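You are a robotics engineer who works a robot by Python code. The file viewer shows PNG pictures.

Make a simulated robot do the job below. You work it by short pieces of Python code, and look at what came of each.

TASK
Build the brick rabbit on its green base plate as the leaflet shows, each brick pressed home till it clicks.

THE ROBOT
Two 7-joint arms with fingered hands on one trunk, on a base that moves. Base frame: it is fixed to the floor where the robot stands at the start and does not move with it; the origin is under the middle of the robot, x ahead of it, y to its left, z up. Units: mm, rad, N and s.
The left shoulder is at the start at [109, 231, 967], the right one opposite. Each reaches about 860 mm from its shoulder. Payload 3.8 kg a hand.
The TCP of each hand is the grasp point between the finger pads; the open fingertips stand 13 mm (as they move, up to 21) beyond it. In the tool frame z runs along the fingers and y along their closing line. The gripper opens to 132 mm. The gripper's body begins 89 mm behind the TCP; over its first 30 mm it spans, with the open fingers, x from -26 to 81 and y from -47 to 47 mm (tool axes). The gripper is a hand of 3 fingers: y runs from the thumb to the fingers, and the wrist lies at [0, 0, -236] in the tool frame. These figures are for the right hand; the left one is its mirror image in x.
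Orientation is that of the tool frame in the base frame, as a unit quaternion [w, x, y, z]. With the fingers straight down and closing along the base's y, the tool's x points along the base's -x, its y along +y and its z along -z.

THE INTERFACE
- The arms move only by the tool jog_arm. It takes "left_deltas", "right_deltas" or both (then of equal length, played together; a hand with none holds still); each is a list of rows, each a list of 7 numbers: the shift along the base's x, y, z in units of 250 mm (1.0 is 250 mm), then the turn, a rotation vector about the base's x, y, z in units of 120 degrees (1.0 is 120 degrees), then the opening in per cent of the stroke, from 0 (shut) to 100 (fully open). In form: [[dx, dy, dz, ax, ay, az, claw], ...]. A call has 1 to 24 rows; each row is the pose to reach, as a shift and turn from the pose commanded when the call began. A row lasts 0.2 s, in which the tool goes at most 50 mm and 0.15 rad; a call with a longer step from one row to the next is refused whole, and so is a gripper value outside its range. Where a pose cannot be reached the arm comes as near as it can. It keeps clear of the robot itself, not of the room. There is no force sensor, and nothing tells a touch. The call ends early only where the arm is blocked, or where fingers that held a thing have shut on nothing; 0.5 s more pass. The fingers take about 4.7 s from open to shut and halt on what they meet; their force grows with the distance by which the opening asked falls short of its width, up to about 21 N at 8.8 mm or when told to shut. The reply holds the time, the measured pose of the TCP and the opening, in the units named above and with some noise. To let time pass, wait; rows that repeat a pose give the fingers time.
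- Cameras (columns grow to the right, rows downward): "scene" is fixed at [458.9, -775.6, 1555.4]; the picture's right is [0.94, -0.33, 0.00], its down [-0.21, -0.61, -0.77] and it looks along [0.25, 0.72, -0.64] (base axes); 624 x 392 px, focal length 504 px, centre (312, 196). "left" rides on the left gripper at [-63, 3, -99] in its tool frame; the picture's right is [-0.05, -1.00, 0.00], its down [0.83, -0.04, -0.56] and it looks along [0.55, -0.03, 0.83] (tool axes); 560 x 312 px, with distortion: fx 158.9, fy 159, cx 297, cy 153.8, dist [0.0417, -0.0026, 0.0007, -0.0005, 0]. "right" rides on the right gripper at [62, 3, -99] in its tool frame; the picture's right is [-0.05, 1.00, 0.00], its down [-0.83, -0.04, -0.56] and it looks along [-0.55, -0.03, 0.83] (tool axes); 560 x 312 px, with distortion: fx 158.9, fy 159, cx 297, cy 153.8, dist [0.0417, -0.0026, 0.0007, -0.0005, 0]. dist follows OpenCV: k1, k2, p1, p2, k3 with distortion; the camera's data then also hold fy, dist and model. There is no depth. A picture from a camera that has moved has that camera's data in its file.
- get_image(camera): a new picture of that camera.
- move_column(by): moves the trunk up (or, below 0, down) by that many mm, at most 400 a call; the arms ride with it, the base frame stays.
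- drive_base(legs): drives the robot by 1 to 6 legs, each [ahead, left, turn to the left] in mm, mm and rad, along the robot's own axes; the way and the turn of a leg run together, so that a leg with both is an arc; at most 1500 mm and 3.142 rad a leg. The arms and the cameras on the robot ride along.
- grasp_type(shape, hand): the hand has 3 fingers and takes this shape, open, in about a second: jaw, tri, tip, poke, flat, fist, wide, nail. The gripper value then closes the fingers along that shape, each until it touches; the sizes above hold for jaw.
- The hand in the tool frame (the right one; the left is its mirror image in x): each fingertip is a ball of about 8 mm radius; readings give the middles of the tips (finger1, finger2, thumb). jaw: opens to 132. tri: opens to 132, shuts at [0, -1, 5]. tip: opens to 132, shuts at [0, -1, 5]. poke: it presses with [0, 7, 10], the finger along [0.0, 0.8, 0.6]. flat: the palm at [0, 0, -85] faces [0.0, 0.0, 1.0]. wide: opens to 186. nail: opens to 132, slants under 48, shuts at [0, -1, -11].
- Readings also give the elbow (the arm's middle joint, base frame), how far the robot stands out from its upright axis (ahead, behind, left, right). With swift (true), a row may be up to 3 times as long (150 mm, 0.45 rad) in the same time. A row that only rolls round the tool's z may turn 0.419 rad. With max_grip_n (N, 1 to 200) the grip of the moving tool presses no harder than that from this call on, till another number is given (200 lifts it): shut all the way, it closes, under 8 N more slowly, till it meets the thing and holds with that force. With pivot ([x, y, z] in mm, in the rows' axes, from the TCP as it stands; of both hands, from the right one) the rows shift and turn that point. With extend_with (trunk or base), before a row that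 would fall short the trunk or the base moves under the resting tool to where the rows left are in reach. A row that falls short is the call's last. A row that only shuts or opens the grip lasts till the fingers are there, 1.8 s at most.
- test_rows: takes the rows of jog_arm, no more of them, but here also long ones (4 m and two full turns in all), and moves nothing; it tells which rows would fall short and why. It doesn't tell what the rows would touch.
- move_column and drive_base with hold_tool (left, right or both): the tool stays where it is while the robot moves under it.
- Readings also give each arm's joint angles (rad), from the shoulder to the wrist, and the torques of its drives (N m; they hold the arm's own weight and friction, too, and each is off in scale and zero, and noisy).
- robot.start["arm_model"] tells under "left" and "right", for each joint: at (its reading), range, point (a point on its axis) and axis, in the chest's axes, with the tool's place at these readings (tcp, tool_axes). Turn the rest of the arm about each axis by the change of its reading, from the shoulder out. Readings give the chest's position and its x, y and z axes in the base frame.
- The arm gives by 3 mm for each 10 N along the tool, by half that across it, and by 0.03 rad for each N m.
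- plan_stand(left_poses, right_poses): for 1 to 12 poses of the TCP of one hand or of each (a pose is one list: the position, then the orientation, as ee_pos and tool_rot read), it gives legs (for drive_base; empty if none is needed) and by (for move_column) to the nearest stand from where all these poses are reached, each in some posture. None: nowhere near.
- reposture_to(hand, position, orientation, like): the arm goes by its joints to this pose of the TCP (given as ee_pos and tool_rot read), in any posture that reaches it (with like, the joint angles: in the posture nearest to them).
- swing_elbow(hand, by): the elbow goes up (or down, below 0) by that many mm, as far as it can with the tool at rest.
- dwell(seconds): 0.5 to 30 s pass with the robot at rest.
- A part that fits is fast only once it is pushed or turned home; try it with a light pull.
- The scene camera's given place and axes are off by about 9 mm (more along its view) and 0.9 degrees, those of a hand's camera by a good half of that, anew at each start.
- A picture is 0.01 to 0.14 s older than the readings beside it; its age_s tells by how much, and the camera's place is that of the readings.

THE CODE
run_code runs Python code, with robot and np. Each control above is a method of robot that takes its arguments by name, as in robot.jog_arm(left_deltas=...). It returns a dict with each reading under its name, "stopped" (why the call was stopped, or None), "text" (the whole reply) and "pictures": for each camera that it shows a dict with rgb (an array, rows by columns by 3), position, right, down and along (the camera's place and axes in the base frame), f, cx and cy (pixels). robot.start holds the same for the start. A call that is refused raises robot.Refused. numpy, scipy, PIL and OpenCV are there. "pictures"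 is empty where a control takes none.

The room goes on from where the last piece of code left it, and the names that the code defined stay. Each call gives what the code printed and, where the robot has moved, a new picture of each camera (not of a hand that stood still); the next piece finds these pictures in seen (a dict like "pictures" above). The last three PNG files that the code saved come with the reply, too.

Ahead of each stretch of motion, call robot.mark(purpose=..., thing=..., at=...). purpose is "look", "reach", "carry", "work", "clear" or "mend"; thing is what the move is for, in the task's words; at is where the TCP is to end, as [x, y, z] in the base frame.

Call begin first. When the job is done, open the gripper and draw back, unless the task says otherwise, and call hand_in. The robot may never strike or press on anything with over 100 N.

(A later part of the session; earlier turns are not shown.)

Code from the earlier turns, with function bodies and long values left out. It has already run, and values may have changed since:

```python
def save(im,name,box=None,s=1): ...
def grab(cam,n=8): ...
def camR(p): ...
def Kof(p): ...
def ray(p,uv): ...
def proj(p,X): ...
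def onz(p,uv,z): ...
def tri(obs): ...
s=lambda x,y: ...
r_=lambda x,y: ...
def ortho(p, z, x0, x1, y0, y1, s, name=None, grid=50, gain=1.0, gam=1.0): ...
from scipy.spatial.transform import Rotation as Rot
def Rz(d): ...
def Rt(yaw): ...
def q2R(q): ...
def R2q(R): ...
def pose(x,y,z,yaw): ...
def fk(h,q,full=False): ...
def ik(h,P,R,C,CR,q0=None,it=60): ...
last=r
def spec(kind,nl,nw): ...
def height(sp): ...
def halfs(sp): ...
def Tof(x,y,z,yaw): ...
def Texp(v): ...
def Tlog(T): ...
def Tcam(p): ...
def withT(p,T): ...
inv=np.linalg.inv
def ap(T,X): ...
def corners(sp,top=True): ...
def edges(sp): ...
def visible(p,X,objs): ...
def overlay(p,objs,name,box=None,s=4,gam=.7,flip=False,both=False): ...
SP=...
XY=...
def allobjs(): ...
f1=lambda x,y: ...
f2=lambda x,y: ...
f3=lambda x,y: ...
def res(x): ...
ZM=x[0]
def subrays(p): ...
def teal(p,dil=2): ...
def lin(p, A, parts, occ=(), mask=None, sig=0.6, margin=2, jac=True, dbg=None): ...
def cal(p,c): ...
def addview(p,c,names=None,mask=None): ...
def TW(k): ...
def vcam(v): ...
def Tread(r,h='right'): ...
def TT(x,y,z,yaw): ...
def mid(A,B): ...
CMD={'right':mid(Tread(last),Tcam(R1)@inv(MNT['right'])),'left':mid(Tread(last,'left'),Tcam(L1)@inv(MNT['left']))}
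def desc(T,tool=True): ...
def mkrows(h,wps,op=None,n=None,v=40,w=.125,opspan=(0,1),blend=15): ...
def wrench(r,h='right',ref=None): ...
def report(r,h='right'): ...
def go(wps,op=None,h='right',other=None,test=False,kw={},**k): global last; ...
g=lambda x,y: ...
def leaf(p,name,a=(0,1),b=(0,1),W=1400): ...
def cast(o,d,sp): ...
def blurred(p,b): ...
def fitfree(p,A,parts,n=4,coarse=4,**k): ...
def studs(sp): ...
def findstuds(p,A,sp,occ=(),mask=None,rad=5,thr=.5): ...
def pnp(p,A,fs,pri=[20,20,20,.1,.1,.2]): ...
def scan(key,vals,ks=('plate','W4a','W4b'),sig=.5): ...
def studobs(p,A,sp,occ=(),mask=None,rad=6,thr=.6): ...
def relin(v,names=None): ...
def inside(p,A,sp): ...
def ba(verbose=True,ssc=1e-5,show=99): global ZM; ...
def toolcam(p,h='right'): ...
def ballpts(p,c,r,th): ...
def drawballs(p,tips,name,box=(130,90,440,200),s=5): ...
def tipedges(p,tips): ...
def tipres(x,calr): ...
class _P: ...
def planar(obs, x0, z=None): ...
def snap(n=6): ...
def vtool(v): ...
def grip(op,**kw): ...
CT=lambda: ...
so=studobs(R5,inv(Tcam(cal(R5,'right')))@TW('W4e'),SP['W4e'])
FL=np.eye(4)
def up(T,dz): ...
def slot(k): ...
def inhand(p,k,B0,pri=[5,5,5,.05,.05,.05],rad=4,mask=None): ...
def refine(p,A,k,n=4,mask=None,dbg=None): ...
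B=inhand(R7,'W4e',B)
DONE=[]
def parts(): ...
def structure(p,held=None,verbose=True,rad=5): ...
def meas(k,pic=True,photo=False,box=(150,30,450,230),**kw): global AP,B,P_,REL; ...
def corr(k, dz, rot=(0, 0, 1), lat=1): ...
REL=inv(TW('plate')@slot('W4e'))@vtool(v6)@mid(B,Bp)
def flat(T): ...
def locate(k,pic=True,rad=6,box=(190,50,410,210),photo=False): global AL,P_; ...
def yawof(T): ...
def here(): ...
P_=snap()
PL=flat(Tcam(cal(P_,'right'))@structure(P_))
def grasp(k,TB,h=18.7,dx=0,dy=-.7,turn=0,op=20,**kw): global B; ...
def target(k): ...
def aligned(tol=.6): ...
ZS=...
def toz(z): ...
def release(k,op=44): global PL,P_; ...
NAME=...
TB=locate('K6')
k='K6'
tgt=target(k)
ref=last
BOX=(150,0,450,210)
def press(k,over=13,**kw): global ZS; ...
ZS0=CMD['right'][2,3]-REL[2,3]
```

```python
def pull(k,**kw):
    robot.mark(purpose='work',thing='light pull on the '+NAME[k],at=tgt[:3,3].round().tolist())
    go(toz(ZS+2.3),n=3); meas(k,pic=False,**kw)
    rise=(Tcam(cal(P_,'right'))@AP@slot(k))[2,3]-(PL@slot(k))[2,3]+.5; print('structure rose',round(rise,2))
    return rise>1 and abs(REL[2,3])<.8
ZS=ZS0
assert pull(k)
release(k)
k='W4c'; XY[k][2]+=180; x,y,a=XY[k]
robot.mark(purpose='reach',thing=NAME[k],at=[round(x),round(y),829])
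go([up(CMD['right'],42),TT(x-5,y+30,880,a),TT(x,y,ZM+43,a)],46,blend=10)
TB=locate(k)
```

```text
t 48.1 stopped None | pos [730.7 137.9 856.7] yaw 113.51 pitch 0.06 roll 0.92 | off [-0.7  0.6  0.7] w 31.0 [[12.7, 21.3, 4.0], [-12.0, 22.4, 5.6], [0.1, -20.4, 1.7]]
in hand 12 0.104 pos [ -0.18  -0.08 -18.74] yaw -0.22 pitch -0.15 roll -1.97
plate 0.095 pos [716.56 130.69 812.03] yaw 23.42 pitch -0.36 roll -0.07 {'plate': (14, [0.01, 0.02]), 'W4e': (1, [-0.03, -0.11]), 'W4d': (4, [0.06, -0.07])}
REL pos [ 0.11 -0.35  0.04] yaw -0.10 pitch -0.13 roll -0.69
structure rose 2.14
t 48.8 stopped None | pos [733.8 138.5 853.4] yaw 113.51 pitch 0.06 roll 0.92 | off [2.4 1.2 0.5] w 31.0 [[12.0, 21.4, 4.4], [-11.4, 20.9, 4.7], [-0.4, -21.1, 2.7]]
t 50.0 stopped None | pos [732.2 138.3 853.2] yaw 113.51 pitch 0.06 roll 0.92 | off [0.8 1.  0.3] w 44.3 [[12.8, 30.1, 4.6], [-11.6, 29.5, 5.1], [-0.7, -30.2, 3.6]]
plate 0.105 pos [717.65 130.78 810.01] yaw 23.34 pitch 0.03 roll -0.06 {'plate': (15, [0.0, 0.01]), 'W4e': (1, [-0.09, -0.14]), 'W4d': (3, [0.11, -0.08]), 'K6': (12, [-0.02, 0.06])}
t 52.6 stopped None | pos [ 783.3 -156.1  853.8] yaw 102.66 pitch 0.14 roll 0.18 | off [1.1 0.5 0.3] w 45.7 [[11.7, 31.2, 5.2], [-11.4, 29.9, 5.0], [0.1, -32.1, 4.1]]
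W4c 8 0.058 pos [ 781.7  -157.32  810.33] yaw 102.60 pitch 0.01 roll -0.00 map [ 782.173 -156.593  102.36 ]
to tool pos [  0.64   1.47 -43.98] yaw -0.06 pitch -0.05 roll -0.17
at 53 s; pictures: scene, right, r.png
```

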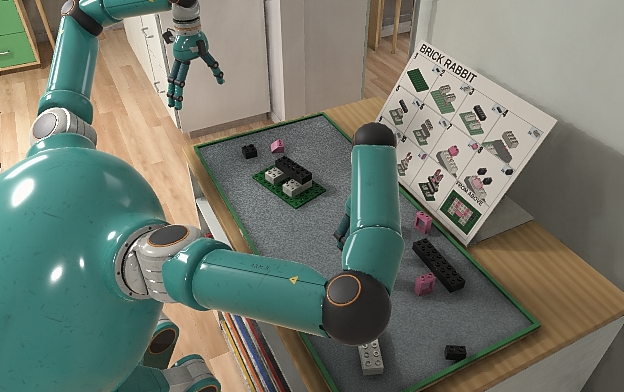

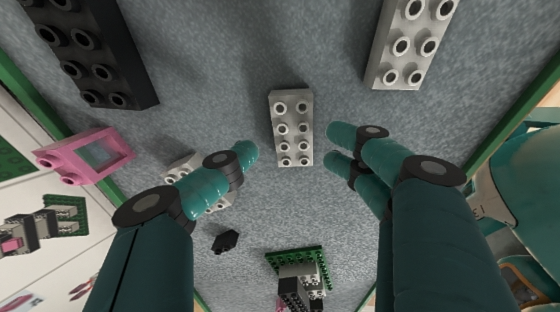

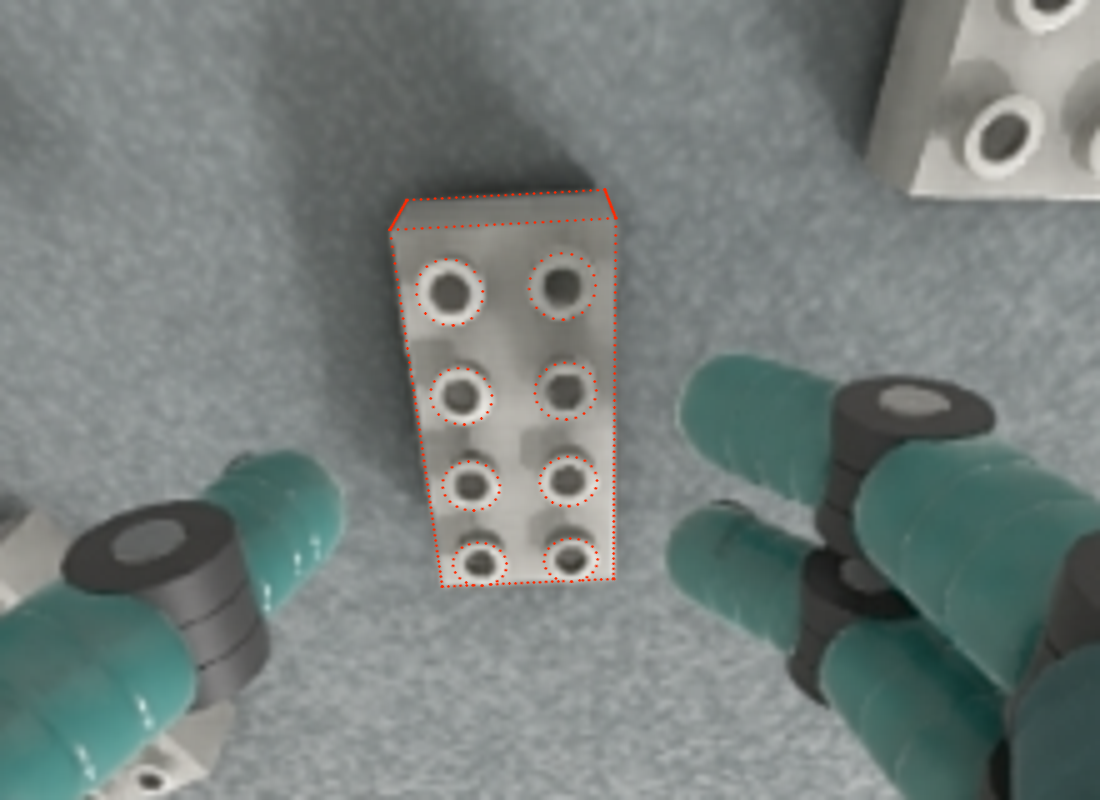

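```python
def target(k,fr=.5,fp=1.):
    top=Texp([0,0,height(SP[k]),0,0,0]); M=FL@B@top
    R=M[:3,:3]; ya=yawof(M); t=Rot.from_matrix(R@Rz(-ya)).as_rotvec()*[fr,fp,1]
    M[:3,:3]=Rot.from_rotvec(t).as_matrix()@Rz(ya)
    return PL@slot(k)@inv(FL@M@inv(top))
def carry(k,lift=45,before=110,clear=24,hover=8.5,**kw):
    global tgt,ref
    tgt=target(k,**kw); print('target',desc(tgt)); C=CMD['right']
    robot.mark(purpose='carry',thing=NAME[k],at=tgt[:3,3].round().tolist())
    d=(C[:3,3]-tgt[:3,3])*[1,1,0]; L=np.linalg.norm(d); W=up(tgt,clear+4); W[:3,3]+=d/L*before
    W[:3,:3]=Rot.from_rotvec(Rot.from_matrix(C[:3,:3]@tgt[:3,:3].T).as_rotvec()*before/L*.8).as_matrix()@tgt[:3,:3]
    go([up(C,lift),W,up(tgt,clear),up(tgt,hover)],blend=12); ref=last
def seat(k,over=13,rot=(.3,.6,1),**kw):
    global ZS
    z=CMD['right'][2,3]-REL[2,3]
    go(corr(k,4.0-REL[2,3],rot=rot),n=2); meas(k,pic=False,**kw)
    if not aligned() and aligned(1.5): go(corr(k,-.8),n=1); meas(k,pic=False,**kw)
    ZS=z
    if aligned(): press(k,over,**kw); ZS=z
grasp(k,TB,h=18.5); assert 27<last['right_gripper_width']<33
carry(k); meas(k,box=BOX)
```

```text
t 53.5 stopped None | pos [ 782.6 -155.9  828.7] yaw 102.66 pitch 0.14 roll 0.18 | off [1.3 0.2 0.7] w 45.7 [[11.7, 31.2, 5.2], [-11.4, 29.9, 5.0], [0.1, -32.1, 4.1]]
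t 54.6 stopped None | pos [ 782.4 -155.7  829.1] yaw 102.66 pitch 0.14 roll 0.18 | off [1.1 0.4 1.1] w 28.5 [[11.4, 22.1, 4.7], [-12.4, 22.1, 4.6], [0.1, -21.1, 3.4]]
in hand 8 0.05 pos [ -1.22   0.45 -17.32] yaw -0.37 pitch 1.12 roll -1.49
target pos [732.83 138.3  872.63] yaw 113.69 pitch -1.13 roll 0.74
t 57.3 stopped None | pos [733.9 138.4 882.7] yaw 113.82 pitch -0.99 roll 0.78 | off [1.1 0.1 1.6] w 28.5 [[11.4, 22.1, 4.7], [-11.5, 20.9, 5.5], [0.1, -21.1, 3.4]]
in hand 8 0.05 pos [ -1.01   0.35 -17.51] yaw -0.33 pitch 0.98 roll -1.54
plate 0.09 pos [717.34 129.99 809.56] yaw 23.60 pitch 0.09 roll -0.18 {'plate': (14, [-0.01, 0.01]), 'W4d': (4, [0.05, -0.04]), 'K6': (2, [-0.05, 0.02])}
REL pos [-0.84 -1.6  10.89] yaw -0.19 pitch -0.20 roll -0.90
at 57 s; pictures: scene, right, r.png
```

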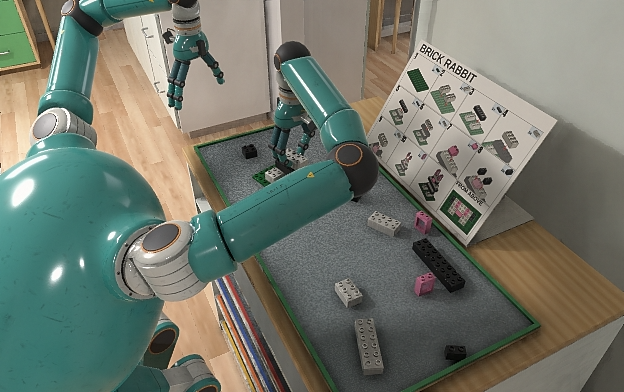

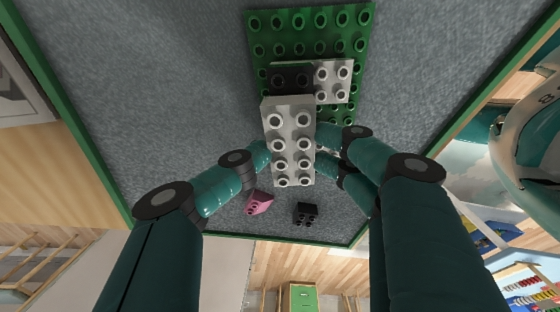

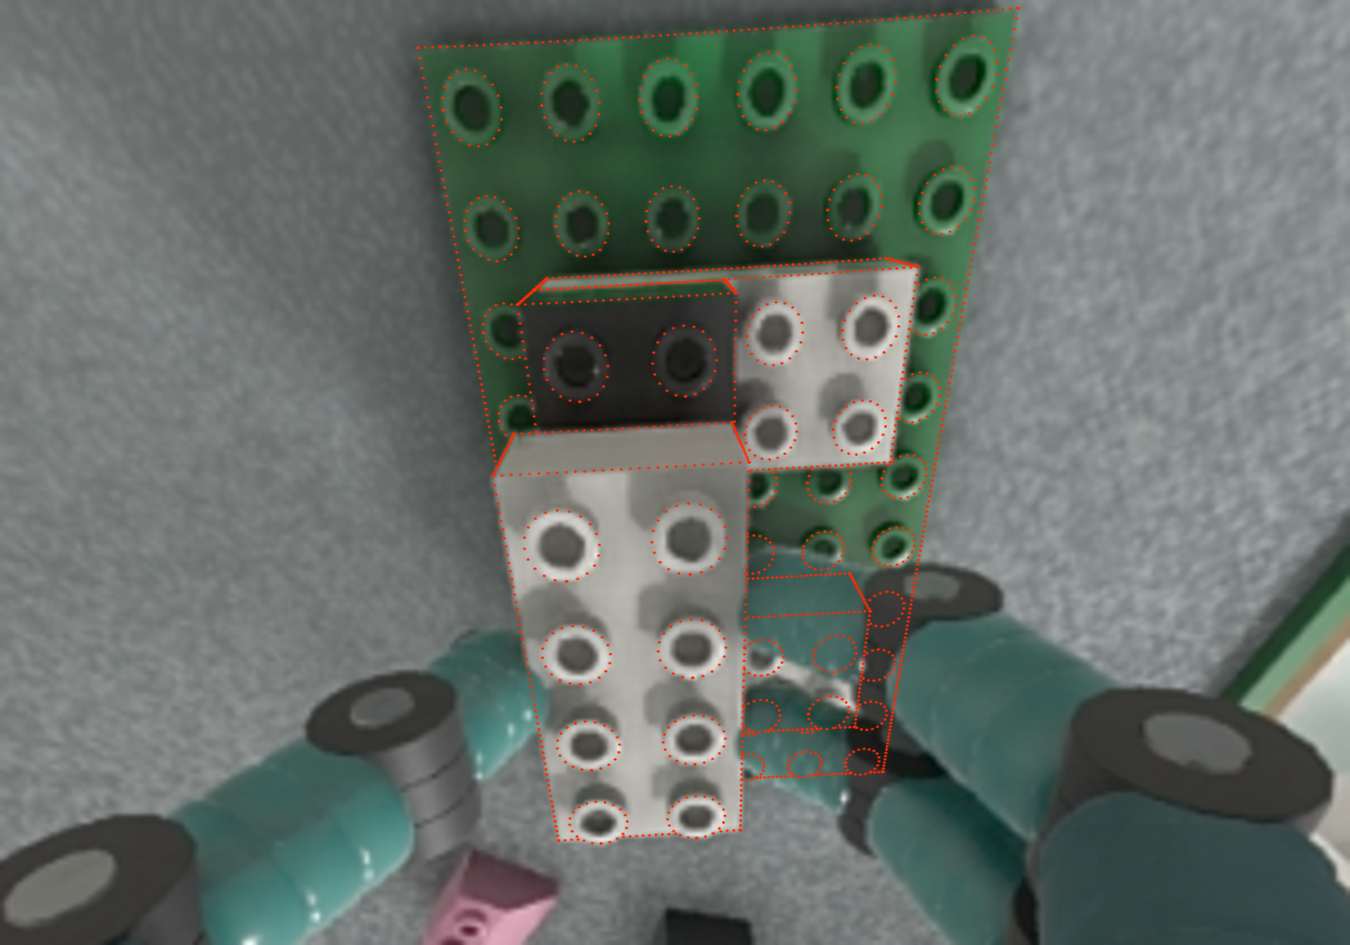

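```python
seat(k,14)
```

```text
t 58.1 stopped None | pos [732.8 138.5 875.8] yaw 113.50 pitch -1.12 roll 0.60 | off [1.7 0.  1.6] w 28.3 [[11.4, 22.1, 4.7], [-11.5, 20.9, 5.5], [0.1, -21.1, 3.4]]
in hand 8 0.068 pos [ -1.04   0.42 -17.45] yaw -0.28 pitch 0.94 roll -1.27
plate 0.075 pos [717.84 131.   809.66] yaw 23.47 pitch -0.16 roll -0.18 {'plate': (14, [0.01, 0.03]), 'W4d': (4, [-0.1, -0.02]), 'K6': (2, [0.13, 0.01])}
REL pos [-0.08 -0.02  3.98] yaw -0.13 pitch -0.31 roll -0.54
t 59.3 stopped None | pos [731.7 138.  870.2] yaw 114.08 pitch -1.44 roll 0.52 | off [ 0.7 -0.6 13.9] w 30.5 [[12.1, 20.9, 3.7], [-12.1, 20.9, 4.1], [0.1, -21.1, 3.4]]
F [ -2.886   3.543 -24.007  -0.108  -0.037   0.105]
in hand 8 0.061 pos [ -1.37   0.   -15.22] yaw -0.59 pitch 1.30 roll -1.39
plate 0.055 pos [717.17 130.5  809.75] yaw 23.53 pitch -0.01 roll -0.09 {'plate': (13, [-0.0, -0.03]), 'W4d': (4, [-0.02, 0.0]), 'K6': (2, [0.03, -0.02])}
REL pos [-0.1  -0.16  0.4 ] yaw -0.08 pitch -0.19 roll -0.81
at 59 s; pictures: scene, right, r.png
```

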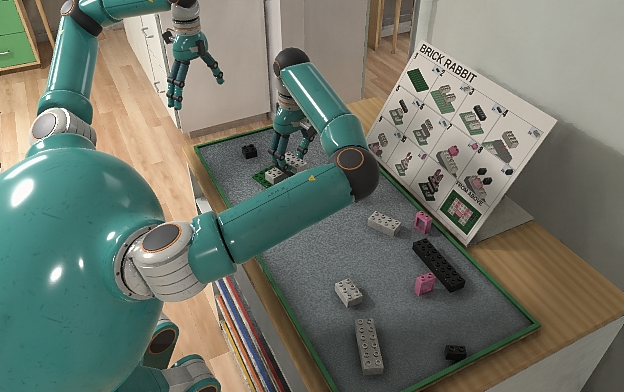

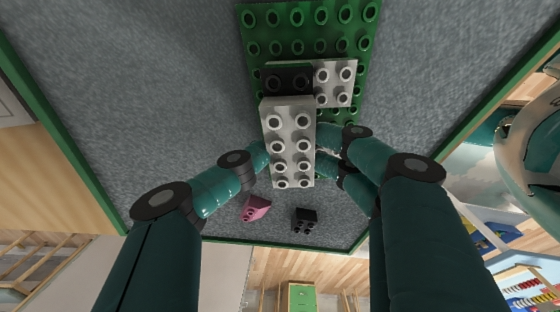

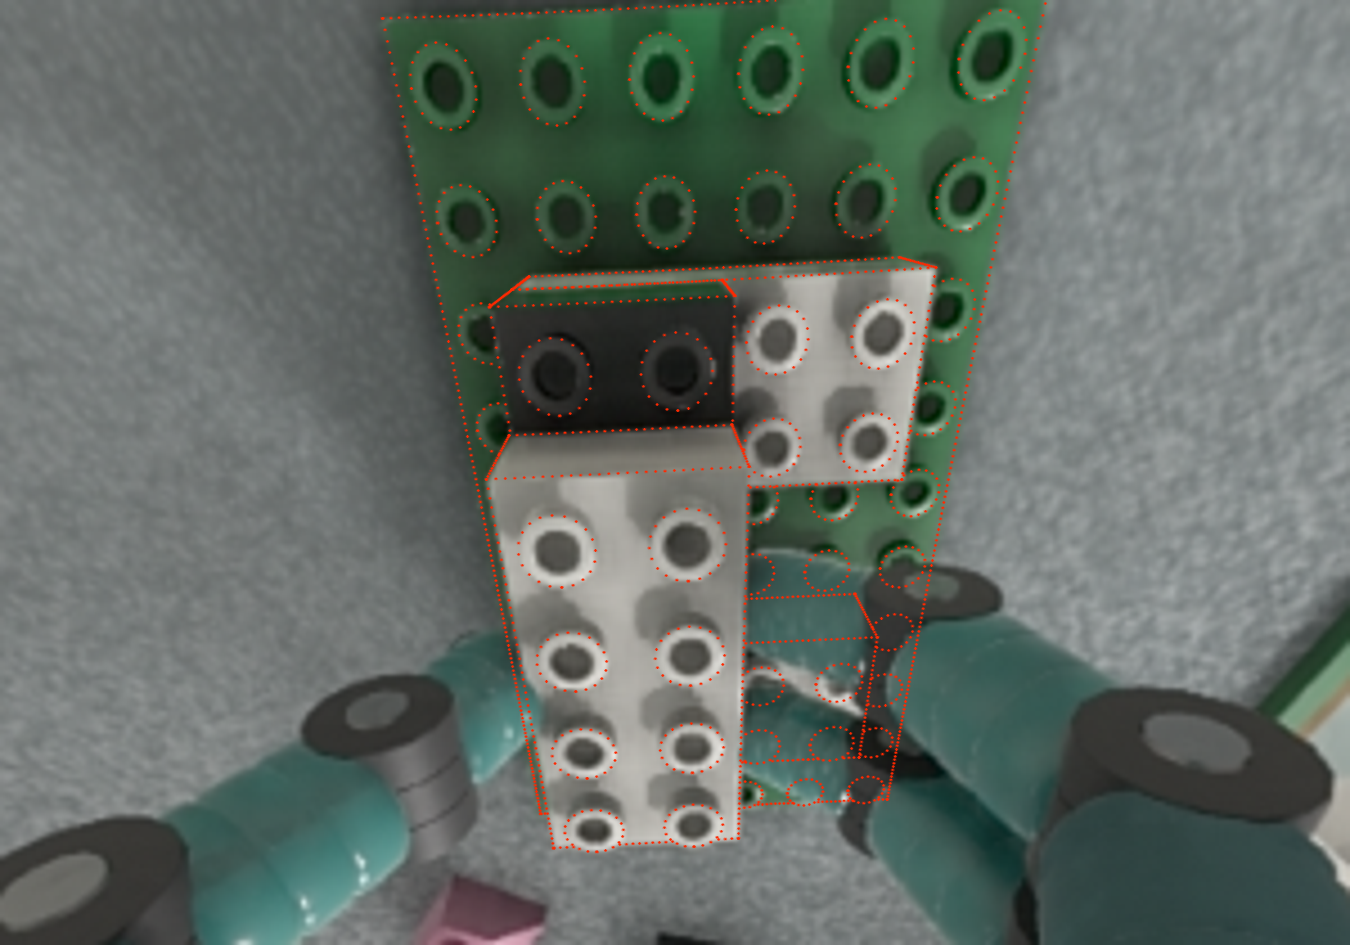

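```python
assert pull(k)
release(k)
k='K8'; XY[k][2]+=180; x,y,a=XY[k]
robot.mark(purpose='reach',thing=NAME[k],at=[round(x),round(y),829])
go([up(CMD['right'],38),TT(765,70,912,110),TT(x-3,y+5,895,a),TT(x,y,ZM+58,a)],44,blend=10)
TB=locate(k,box=(190,30,430,210))
Tc=Tcam(cal(P_,'right')); so=studobs(P_,inv(Tc)@TW('Eb'),SP['Eb']); print('Eb',so and desc(FL@CT()@so['A'],False))
```

```text
t 60.2 stopped None | pos [730.9 139.4 872.8] yaw 114.07 pitch -1.16 roll 1.16 | off [-0.1  0.8  0.3] w 29.8 [[12.3, 20.8, 5.2], [-12.0, 21.3, 4.5], [0.1, -21.1, 3.4]]
in hand 8 0.065 pos [ -1.09  -0.01 -16.98] yaw -0.28 pitch 0.92 roll -2.31
plate 0.075 pos [716.46 131.84 810.56] yaw 23.91 pitch -0.61 roll -0.04 {'plate': (13, [0.02, 0.01]), 'W4d': (4, [0.05, 0.02]), 'K6': (2, [-0.02, -0.03])}
REL pos [-0.05  0.02  0.38] yaw -0.13 pitch -0.25 roll -0.52
structure rose 0.73
Traceback (most recent call last):
  File "code47", line 2, in <module>
    assert pull(k)
           ~~~~^^^
AssertionError
at 60 s; pictures: scene
```

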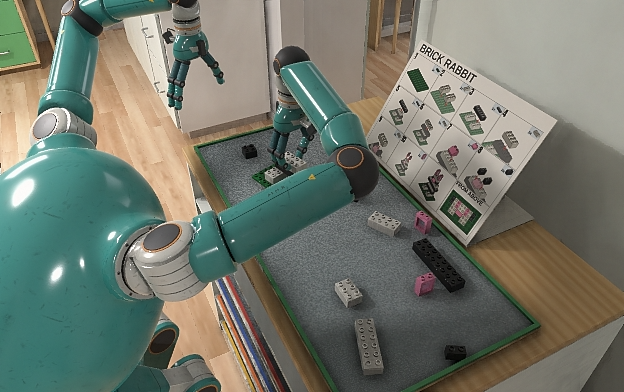

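```python
ZS+=1.8
release(k)
k='K8'; XY[k][2]+=180; x,y,a=XY[k]
robot.mark(purpose='reach',thing=NAME[k],at=[round(x),round(y),829])
go([up(CMD['right'],38),TT(765,70,912,110),TT(x-3,y+5,895,a),TT(x,y,ZM+58,a)],44,blend=10)
TB=locate(k,box=(190,30,430,210))
Tc=Tcam(cal(P_,'right')); so=studobs(P_,inv(Tc)@TW('Eb'),SP['Eb']); print('Eb',so and desc(FL@CT()@so['A'],False))
```

```text
t 61.2 stopped None | pos [731.7 138.7 872.4] yaw 114.07 pitch -1.16 roll 1.16 | off [0.7 0.1 1.2] w 29.8 [[12.3, 20.8, 5.2], [-12.0, 21.3, 4.5], [0.1, -22.3, 3.8]]
t 62.3 stopped None | pos [730.1 138.9 870.6] yaw 114.07 pitch -1.16 roll 1.16 | off [-0.9  0.3 -0.6] w 43.3 [[12.0, 28.8, 5.1], [-11.8, 28.7, 5.5], [0.1, -29.8, 3.7]]
plate 0.054 pos [716.82 131.03 809.51] yaw 23.90 pitch -0.18 roll 0.01 {'plate': (14, [0.02, 0.01]), 'W4d': (4, [-0.07, -0.02]), 'K6': (2, [-0.1, 0.06]), 'W4c': (8, [0.02, 0.03])}
t 66.1 stopped None | pos [ 913.3 -219.3  868.1] yaw 95.59 pitch 0.00 roll 0.00 | off [-0.7  0.3 -0.4] w 44.0 [[11.1, 29.7, 5.2], [-12.3, 30.3, 5.9], [0.1, -29.8, 3.7]]
K8 16 0.088 pos [ 914.2  -219.49  809.96] yaw 95.62 pitch 0.02 roll -0.02 map [ 914.036 -219.551   95.406]
to tool pos [ -0.22  -0.66 -58.26] yaw 0.03 pitch 0.03 roll 0.04
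Eb pos [-38.3   57.87 -58.65] yaw -89.97 pitch -0.01 roll -0.02
at 66 s; pictures: scene, right, r.png
```

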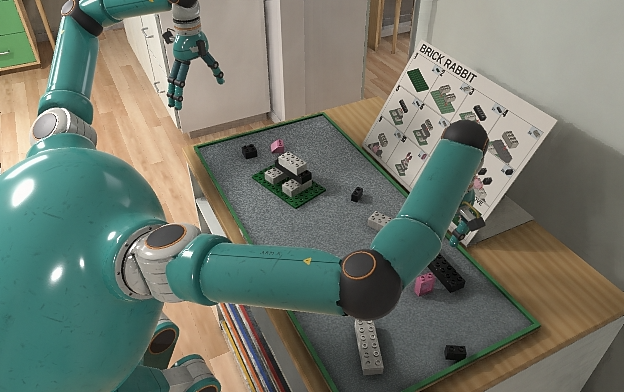

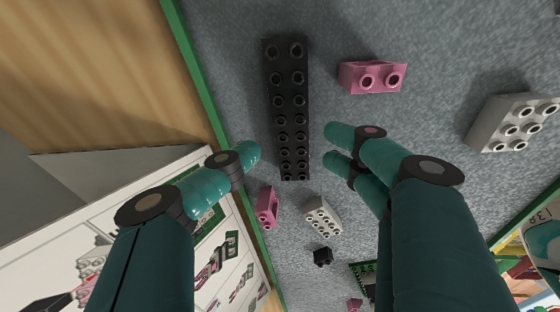

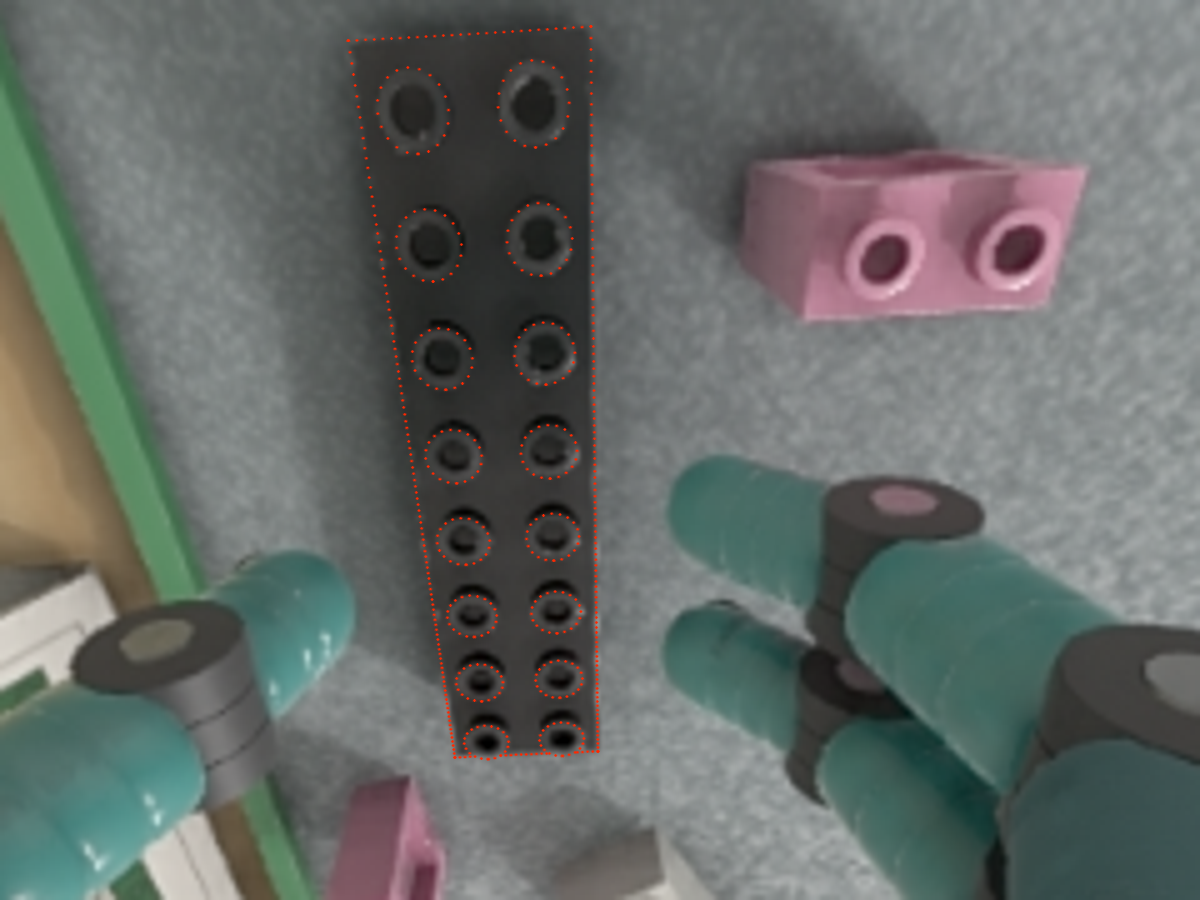

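```python
grasp(k,TB,h=18,dx=.5); assert 27<last['right_gripper_width']<33
carry(k,lift=75,before=130); meas(k,box=BOX)
```

```text
t 67.1 stopped None | pos [ 914.6 -218.1  829.5] yaw 95.51 pitch 0.00 roll 0.00 | off [-0.8  1.   1.3] w 44.0 [[11.1, 29.7, 5.2], [-12.3, 30.3, 5.9], [0.1, -29.8, 3.7]]
t 68.1 stopped None | pos [ 914.6 -218.   829.6] yaw 95.59 pitch 0.00 roll 0.00 | off [-0.8  1.1  1.4] w 29.6 [[12.1, 21.9, 4.8], [-11.9, 22.4, 5.1], [0.0, -21.4, 2.9]]
in hand 16 0.079 pos [ -0.95   0.4  -17.86] yaw 0.20 pitch 0.09 roll -1.46
target pos [731.87 138.71 892.35] yaw 113.71 pitch -0.08 roll 0.73
t 71.6 stopped None | pos [731.2 139.5 901.5] yaw 113.67 pitch 0.09 roll 0.76 | off [-0.7  0.8  0.6] w 29.8 [[12.1, 21.9, 4.8], [-11.9, 22.4, 5.1], [0.0, -21.4, 2.9]]
in hand 16 0.107 pos [ -0.9    0.05 -18.14] yaw 0.06 pitch 0.39 roll -1.91
plate 0.073 pos [716.77 131.82 808.96] yaw 23.91 pitch -0.03 roll -0.22 {'plate': (9, [0.0, -0.06]), 'W4d': (2, [0.03, 0.07])}
REL pos [-0.92 -0.12 10.58] yaw -0.11 pitch 0.26 roll -1.07
at 72 s; pictures: scene, right, r.png
```

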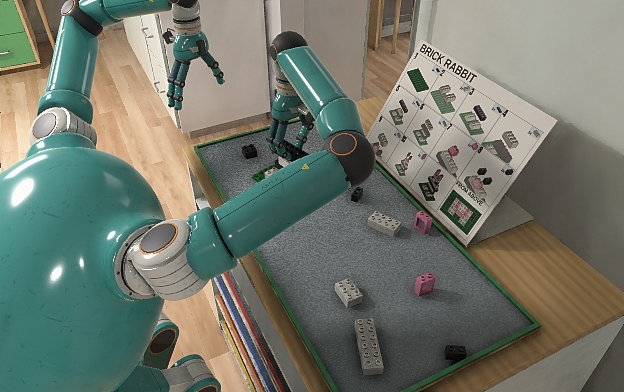

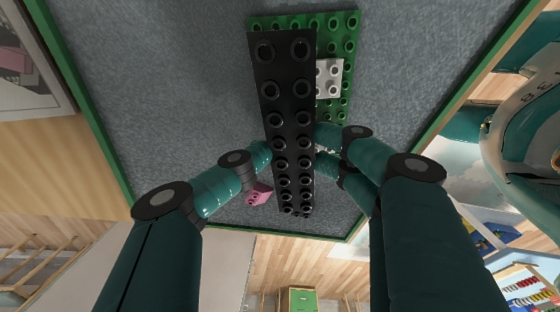

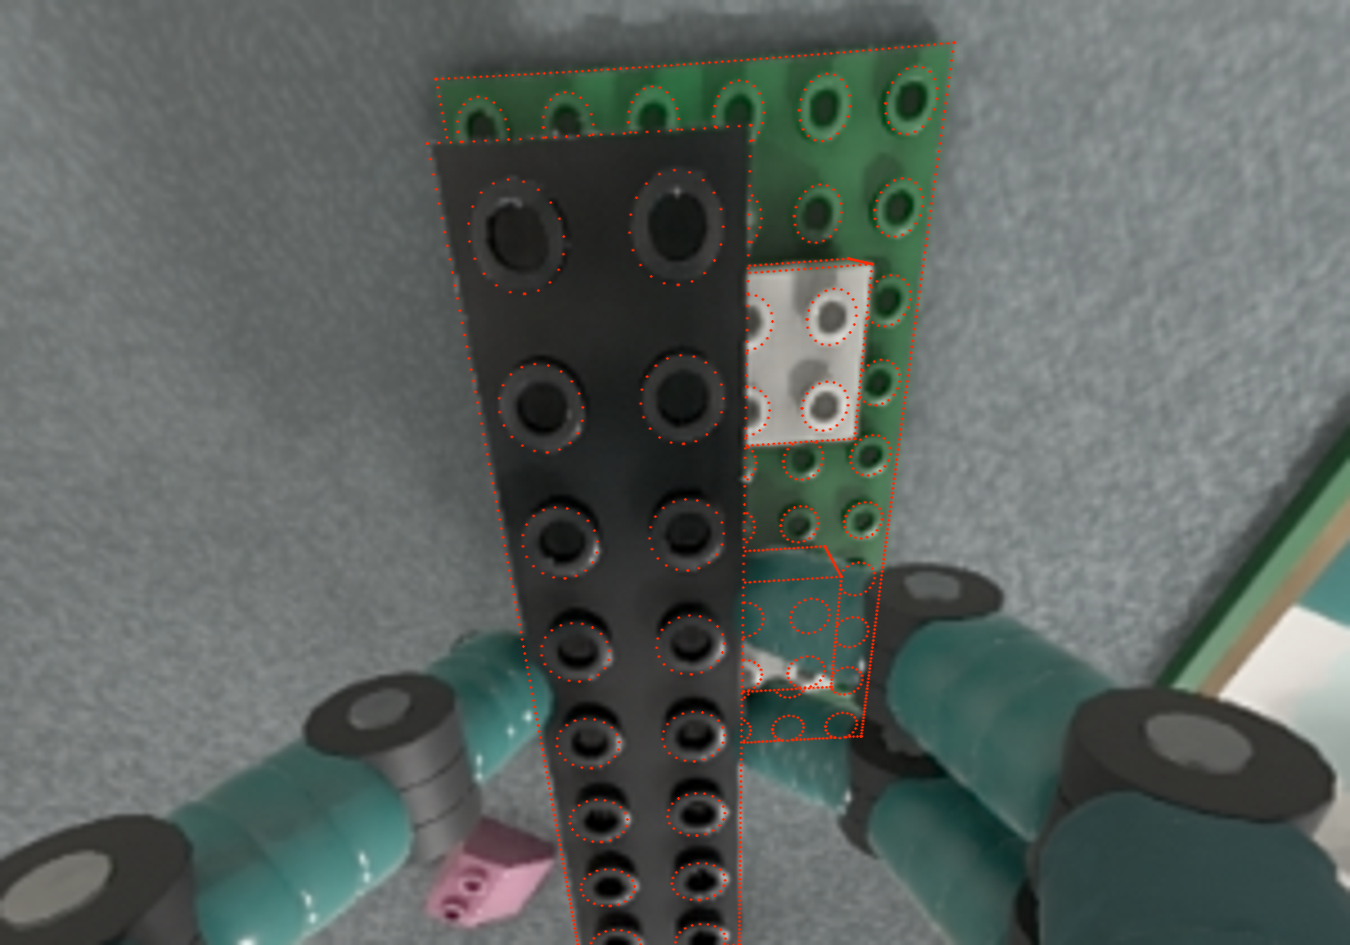

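```python
ZP=809.75; PL[2,3]=ZP
def flat(T): return Tof(T[0,3],T[1,3],ZP,yawof(T))
SPRI=[5,5,.5,.002,.002,.05]
def structure(p,held=None,verbose=True,rad=5):
    Tc=Tcam(cal(p,'right')); A0=A=inv(Tc)@PL; m=teal(p,1); ps=parts(); p0=withT(p,np.eye(4))
    for rd in (rad,2):
        fs=[]; who=[]
        for i,(sp,T) in enumerate(ps):
            occ=[(s_,A@T_) for j,(s_,T_) in enumerate(ps) if j>i]+([held] if held else [])
            f=findstuds(p,A@T,sp,occ,m,rad=rd,thr=.7); fs+=[(ap(T,a[0]),)+a[1:] for a in f]; who+=[i]*len(f)
        A,e=pnp(p,A0,fs,SPRI)
    err=np.array([f[1] for f in fs])-proj(p0,ap(A,[f[0] for f in fs])); who=np.array(who)
    if verbose: print('plate',round(e,3),desc(Tc@A,False),{(['plate']+DONE)[i]:(int((who==i).sum()),np.median(err[who==i],0).round(2).tolist()) for i in np.unique(who)})
    return A
def pull(k,**kw):
    global SPRI
    robot.mark(purpose='work',thing='light pull on the '+NAME[k],at=tgt[:3,3].round().tolist())
    go(toz(ZS+2.8),n=3); old=SPRI; SPRI=[5,5,3,.015,.015,.05]
    try: meas(k,pic=False,**kw)
    finally: SPRI=old
    rise=(Tcam(cal(P_,'right'))@AP@slot(k))[2,3]-(PL@slot(k))[2,3]; print('structure rose',round(rise,2))
    return rise>.8 and abs(REL[2,3])<1
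meas(k,pic=False); seat(k,14.5)
```

```text
in hand 16 0.099 pos [ -0.9    0.06 -18.14] yaw 0.05 pitch 0.39 roll -1.91
plate 0.084 pos [716.81 131.86 809.26] yaw 23.89 pitch -0.01 roll -0.04 {'plate': (9, [0.0, -0.07]), 'W4d': (2, [0.03, 0.12])}
REL pos [-0.69 -0.05 10.29] yaw -0.09 pitch 0.44 roll -1.09
t 72.7 stopped None | pos [731.5 140.9 895.7] yaw 113.82 pitch -0.39 roll 1.08 | off [-0.2  1.6  1.1] w 29.8 [[12.1, 21.9, 4.8], [-11.9, 22.4, 5.1], [0.0, -21.4, 2.9]]
in hand 16 0.111 pos [ -0.88   0.16 -18.03] yaw 0.07 pitch 0.36 roll -1.64
plate 0.055 pos [716.65 132.11 809.78] yaw 24.03 pitch -0.01 roll -0.00 {'plate': (8, [0.03, 0.01]), 'W4d': (2, [0.03, -0.0])}
REL pos [ 0.16 -0.17  3.74] yaw -0.13 pitch 0.05 roll -0.51
t 74.1 stopped None | pos [731.3 139.8 889.7] yaw 113.67 pitch -0.61 roll 0.53 | off [-0.3  0.7 13.4] w 31.5 [[12.0, 20.7, 3.2], [-12.2, 20.8, 4.1], [0.0, -21.4, 2.9]]
F [ -4.011   2.294 -24.942  -0.007  -0.361  -0.098]
in hand 16 0.094 pos [ -1.17  -0.04 -15.8 ] yaw 0.10 pitch 0.62 roll -1.31
plate 0.097 pos [716.77 131.89 809.85] yaw 23.88 pitch 0.00 roll -0.05 {'plate': (7, [-0.02, -0.01]), 'W4d': (2, [-0.0, 0.07])}
REL pos [ 0.16 -0.04  0.02] yaw -0.08 pitch -0.05 roll -0.73
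at 74 s; pictures: scene, right, r.png
```

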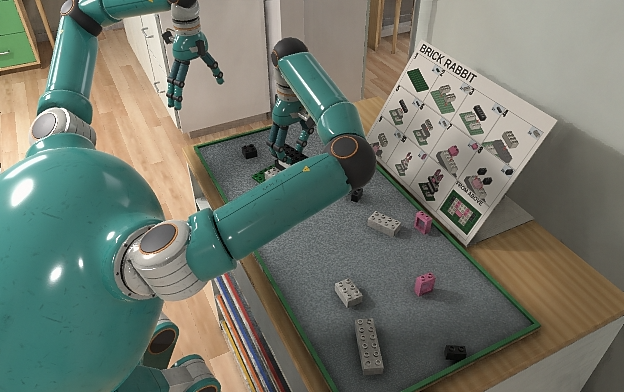

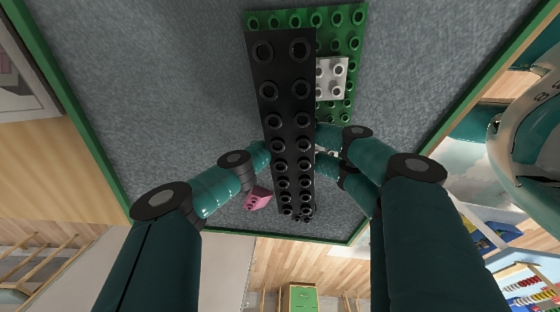

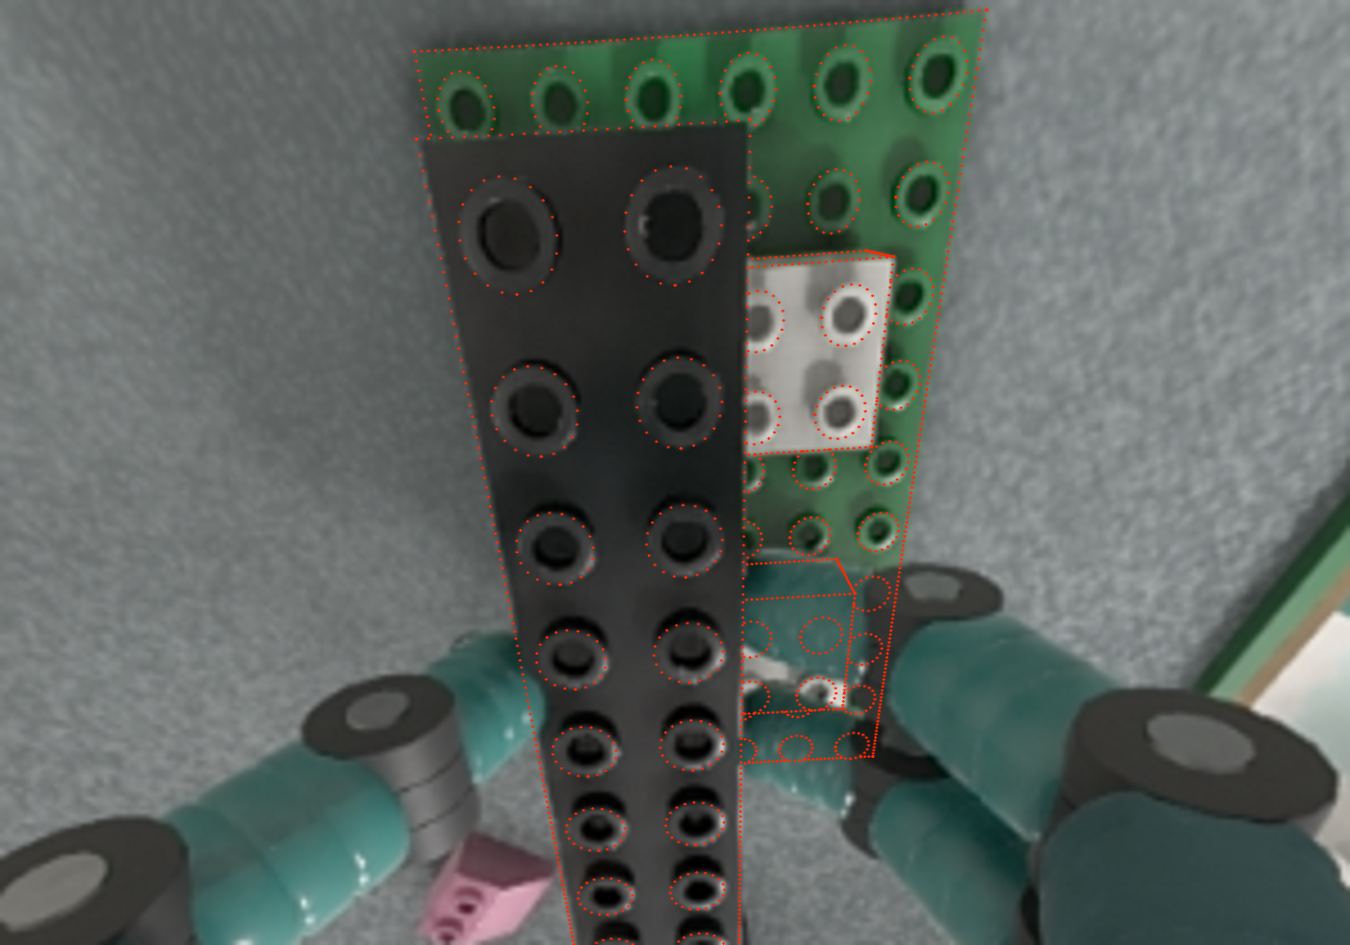

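```python
assert pull(k)
release(k)
k='W6'; x,y,a=XY[k]
wp=[up(CMD['right'],36),TT(740,30,928,105),TT(x+3,y+20,885,a),TT(x,y,ZM+43,a)]
rows,_=mkrows('right',wp,45,blend=10); t=robot.test_rows(right_deltas=rows)['text']; print(t)
assert 'every row' in t
robot.mark(purpose='reach',thing=NAME[k],at=[round(x),round(y),829])
go(wp,45,blend=10)
TB=locate(k)
```

```text
t 75.6 stopped None | pos [730.6 140.  894.6] yaw 113.82 pitch -0.27 roll 1.27 | off [-1.   0.9  1.2] w 30.5 [[12.0, 21.7, 4.4], [-12.3, 22.0, 4.0], [0.0, -21.4, 2.9]]
in hand 16 0.109 pos [ -0.88   0.28 -17.72] yaw 0.18 pitch -0.09 roll -1.47
plate 0.055 pos [714.83 131.53 813.07] yaw 24.06 pitch 0.21 roll 0.12 {'plate': (7, [-0.03, -0.01]), 'W4d': (2, [0.0, -0.03])}
REL pos [-0.21 -0.37  0.58] yaw -0.10 pitch -0.22 roll -0.51
structure rose 3.26
t 76.1 stopped None | pos [731.2 140.9 891.1] yaw 113.82 pitch -0.27 roll 1.27 | off [-0.4  1.8  1.3] w 30.5 [[12.0, 21.7, 4.4], [-12.3, 22.0, 4.0], [0.0, -21.4, 2.9]]
t 77.4 stopped None | pos [731.4 140.8 891. ] yaw 113.67 pitch -0.27 roll 1.27 | off [-0.2  1.7  1.2] w 43.5 [[12.2, 29.5, 4.8], [-11.5, 29.8, 4.7], [0.0, -29.7, 4.0]]
plate 0.096 pos [715.51 132.4  809.93] yaw 23.92 pitch -0.09 roll -0.09 {'plate': (7, [-0.02, -0.02]), 'W4d': (2, [0.02, -0.05]), 'K8': (16, [-0.01, 0.04])}
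every row is in reach
right fingertips at the last pose, as now bent (base frame): [[679.0, -346.0, 849.0], [684.0, -322.0, 849.0], [739.0, -349.0, 850.0]]
t 81.3 stopped None | pos [ 709.7 -341.7  854.6] yaw 75.62 pitch -0.16 roll 0.02 | off [-0.4  0.1  1.1] w 44.6 [[12.1, 30.6, 4.8], [-11.5, 29.8, 4.7], [0.2, -31.6, 3.5]]
W6 12 0.043 pos [ 709.23 -342.1   809.69] yaw 75.61 pitch -0.02 roll 0.01 map [ 710.091 -341.838   75.564]
to tool pos [ -0.96   0.13 -45.12] yaw -0.01 pitch 0.16 roll 0.02
at 81 s; pictures: scene, right, r.png
```

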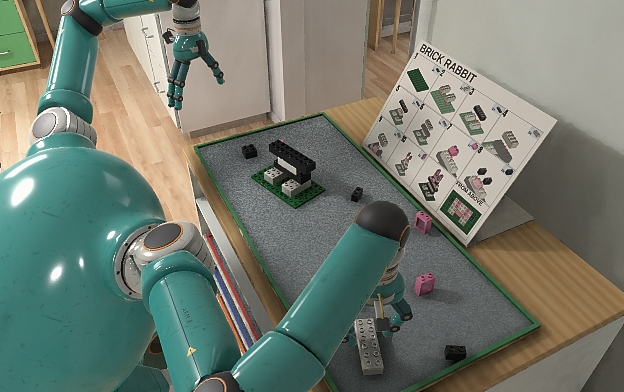

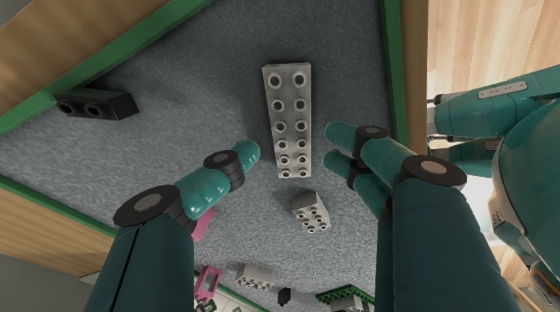

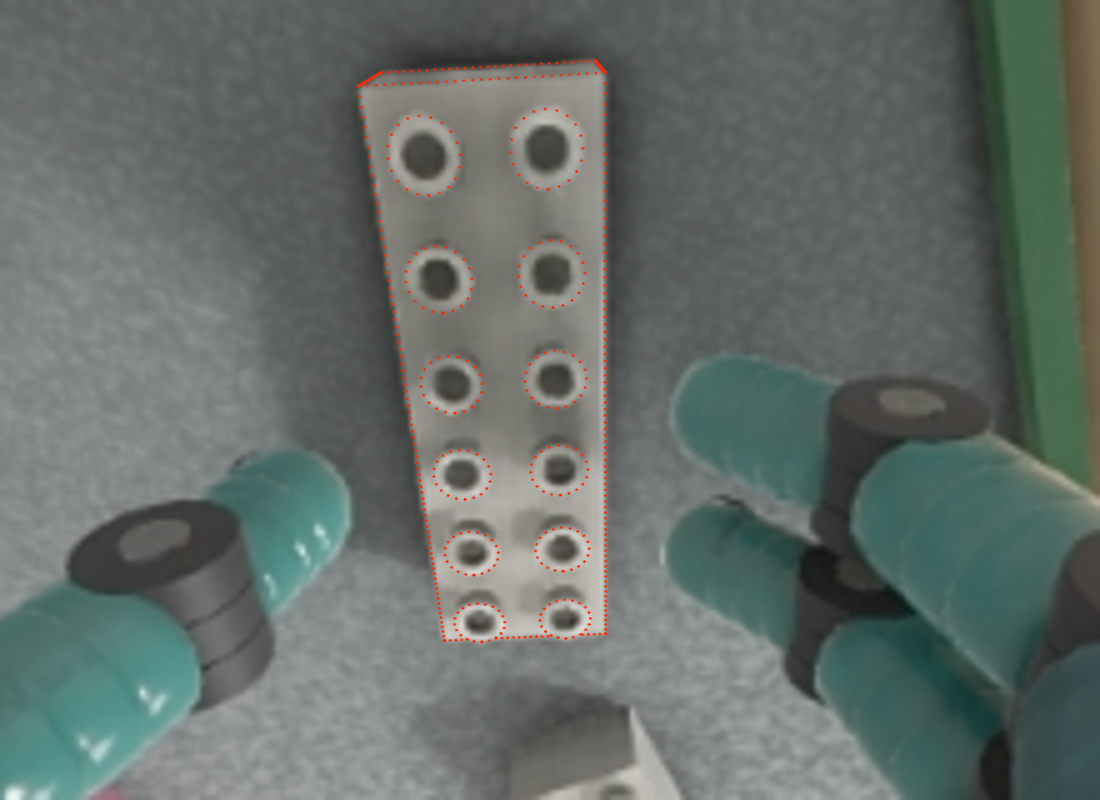

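```python
grasp(k,TB,h=19.3); assert 27<last['right_gripper_width']<33
carry(k,lift=60,before=135); meas(k,box=BOX)
```

```text
t 82.1 stopped None | pos [ 708.9 -342.4  829.3] yaw 75.62 pitch -0.14 roll 0.18 | off [-1.5  0.5  1.6] w 44.6 [[12.1, 30.6, 4.8], [-11.5, 29.8, 4.7], [0.2, -31.6, 3.5]]
t 83.2 stopped None | pos [ 708.8 -342.5  829.4] yaw 75.62 pitch -0.16 roll 0.02 | off [-1.6  0.4  1.7] w 29.2 [[12.2, 21.9, 4.8], [-11.9, 21.4, 5.4], [0.2, -20.7, 3.1]]
in hand 12 0.048 pos [  0.61   0.75 -18.37] yaw -0.79 pitch -0.98 roll -0.71
target pos [731.16 139.03 911.33] yaw 114.73 pitch 0.97 roll 0.36
t 86.9 stopped None | pos [730.1 139.8 920.4] yaw 115.01 pitch 0.76 roll 0.33 | off [-1.1  0.8  0.6] w 28.7 [[12.2, 21.9, 4.8], [-11.9, 21.4, 5.4], [0.2, -20.7, 3.1]]
in hand 12 0.056 pos [  0.4    0.52 -18.17] yaw -0.83 pitch -0.79 roll -1.05
plate 0.088 pos [715.56 131.6  809.28] yaw 24.17 pitch -0.11 roll -0.02 {'plate': (10, [0.01, -0.08]), 'W4d': (2, [-0.06, 0.1]), 'K8': (2, [0.08, -0.01])}
REL pos [ 0.75 -0.16  9.38] yaw 0.04 pitch -0.07 roll -0.65
at 87 s; pictures: scene, right, r.png
```

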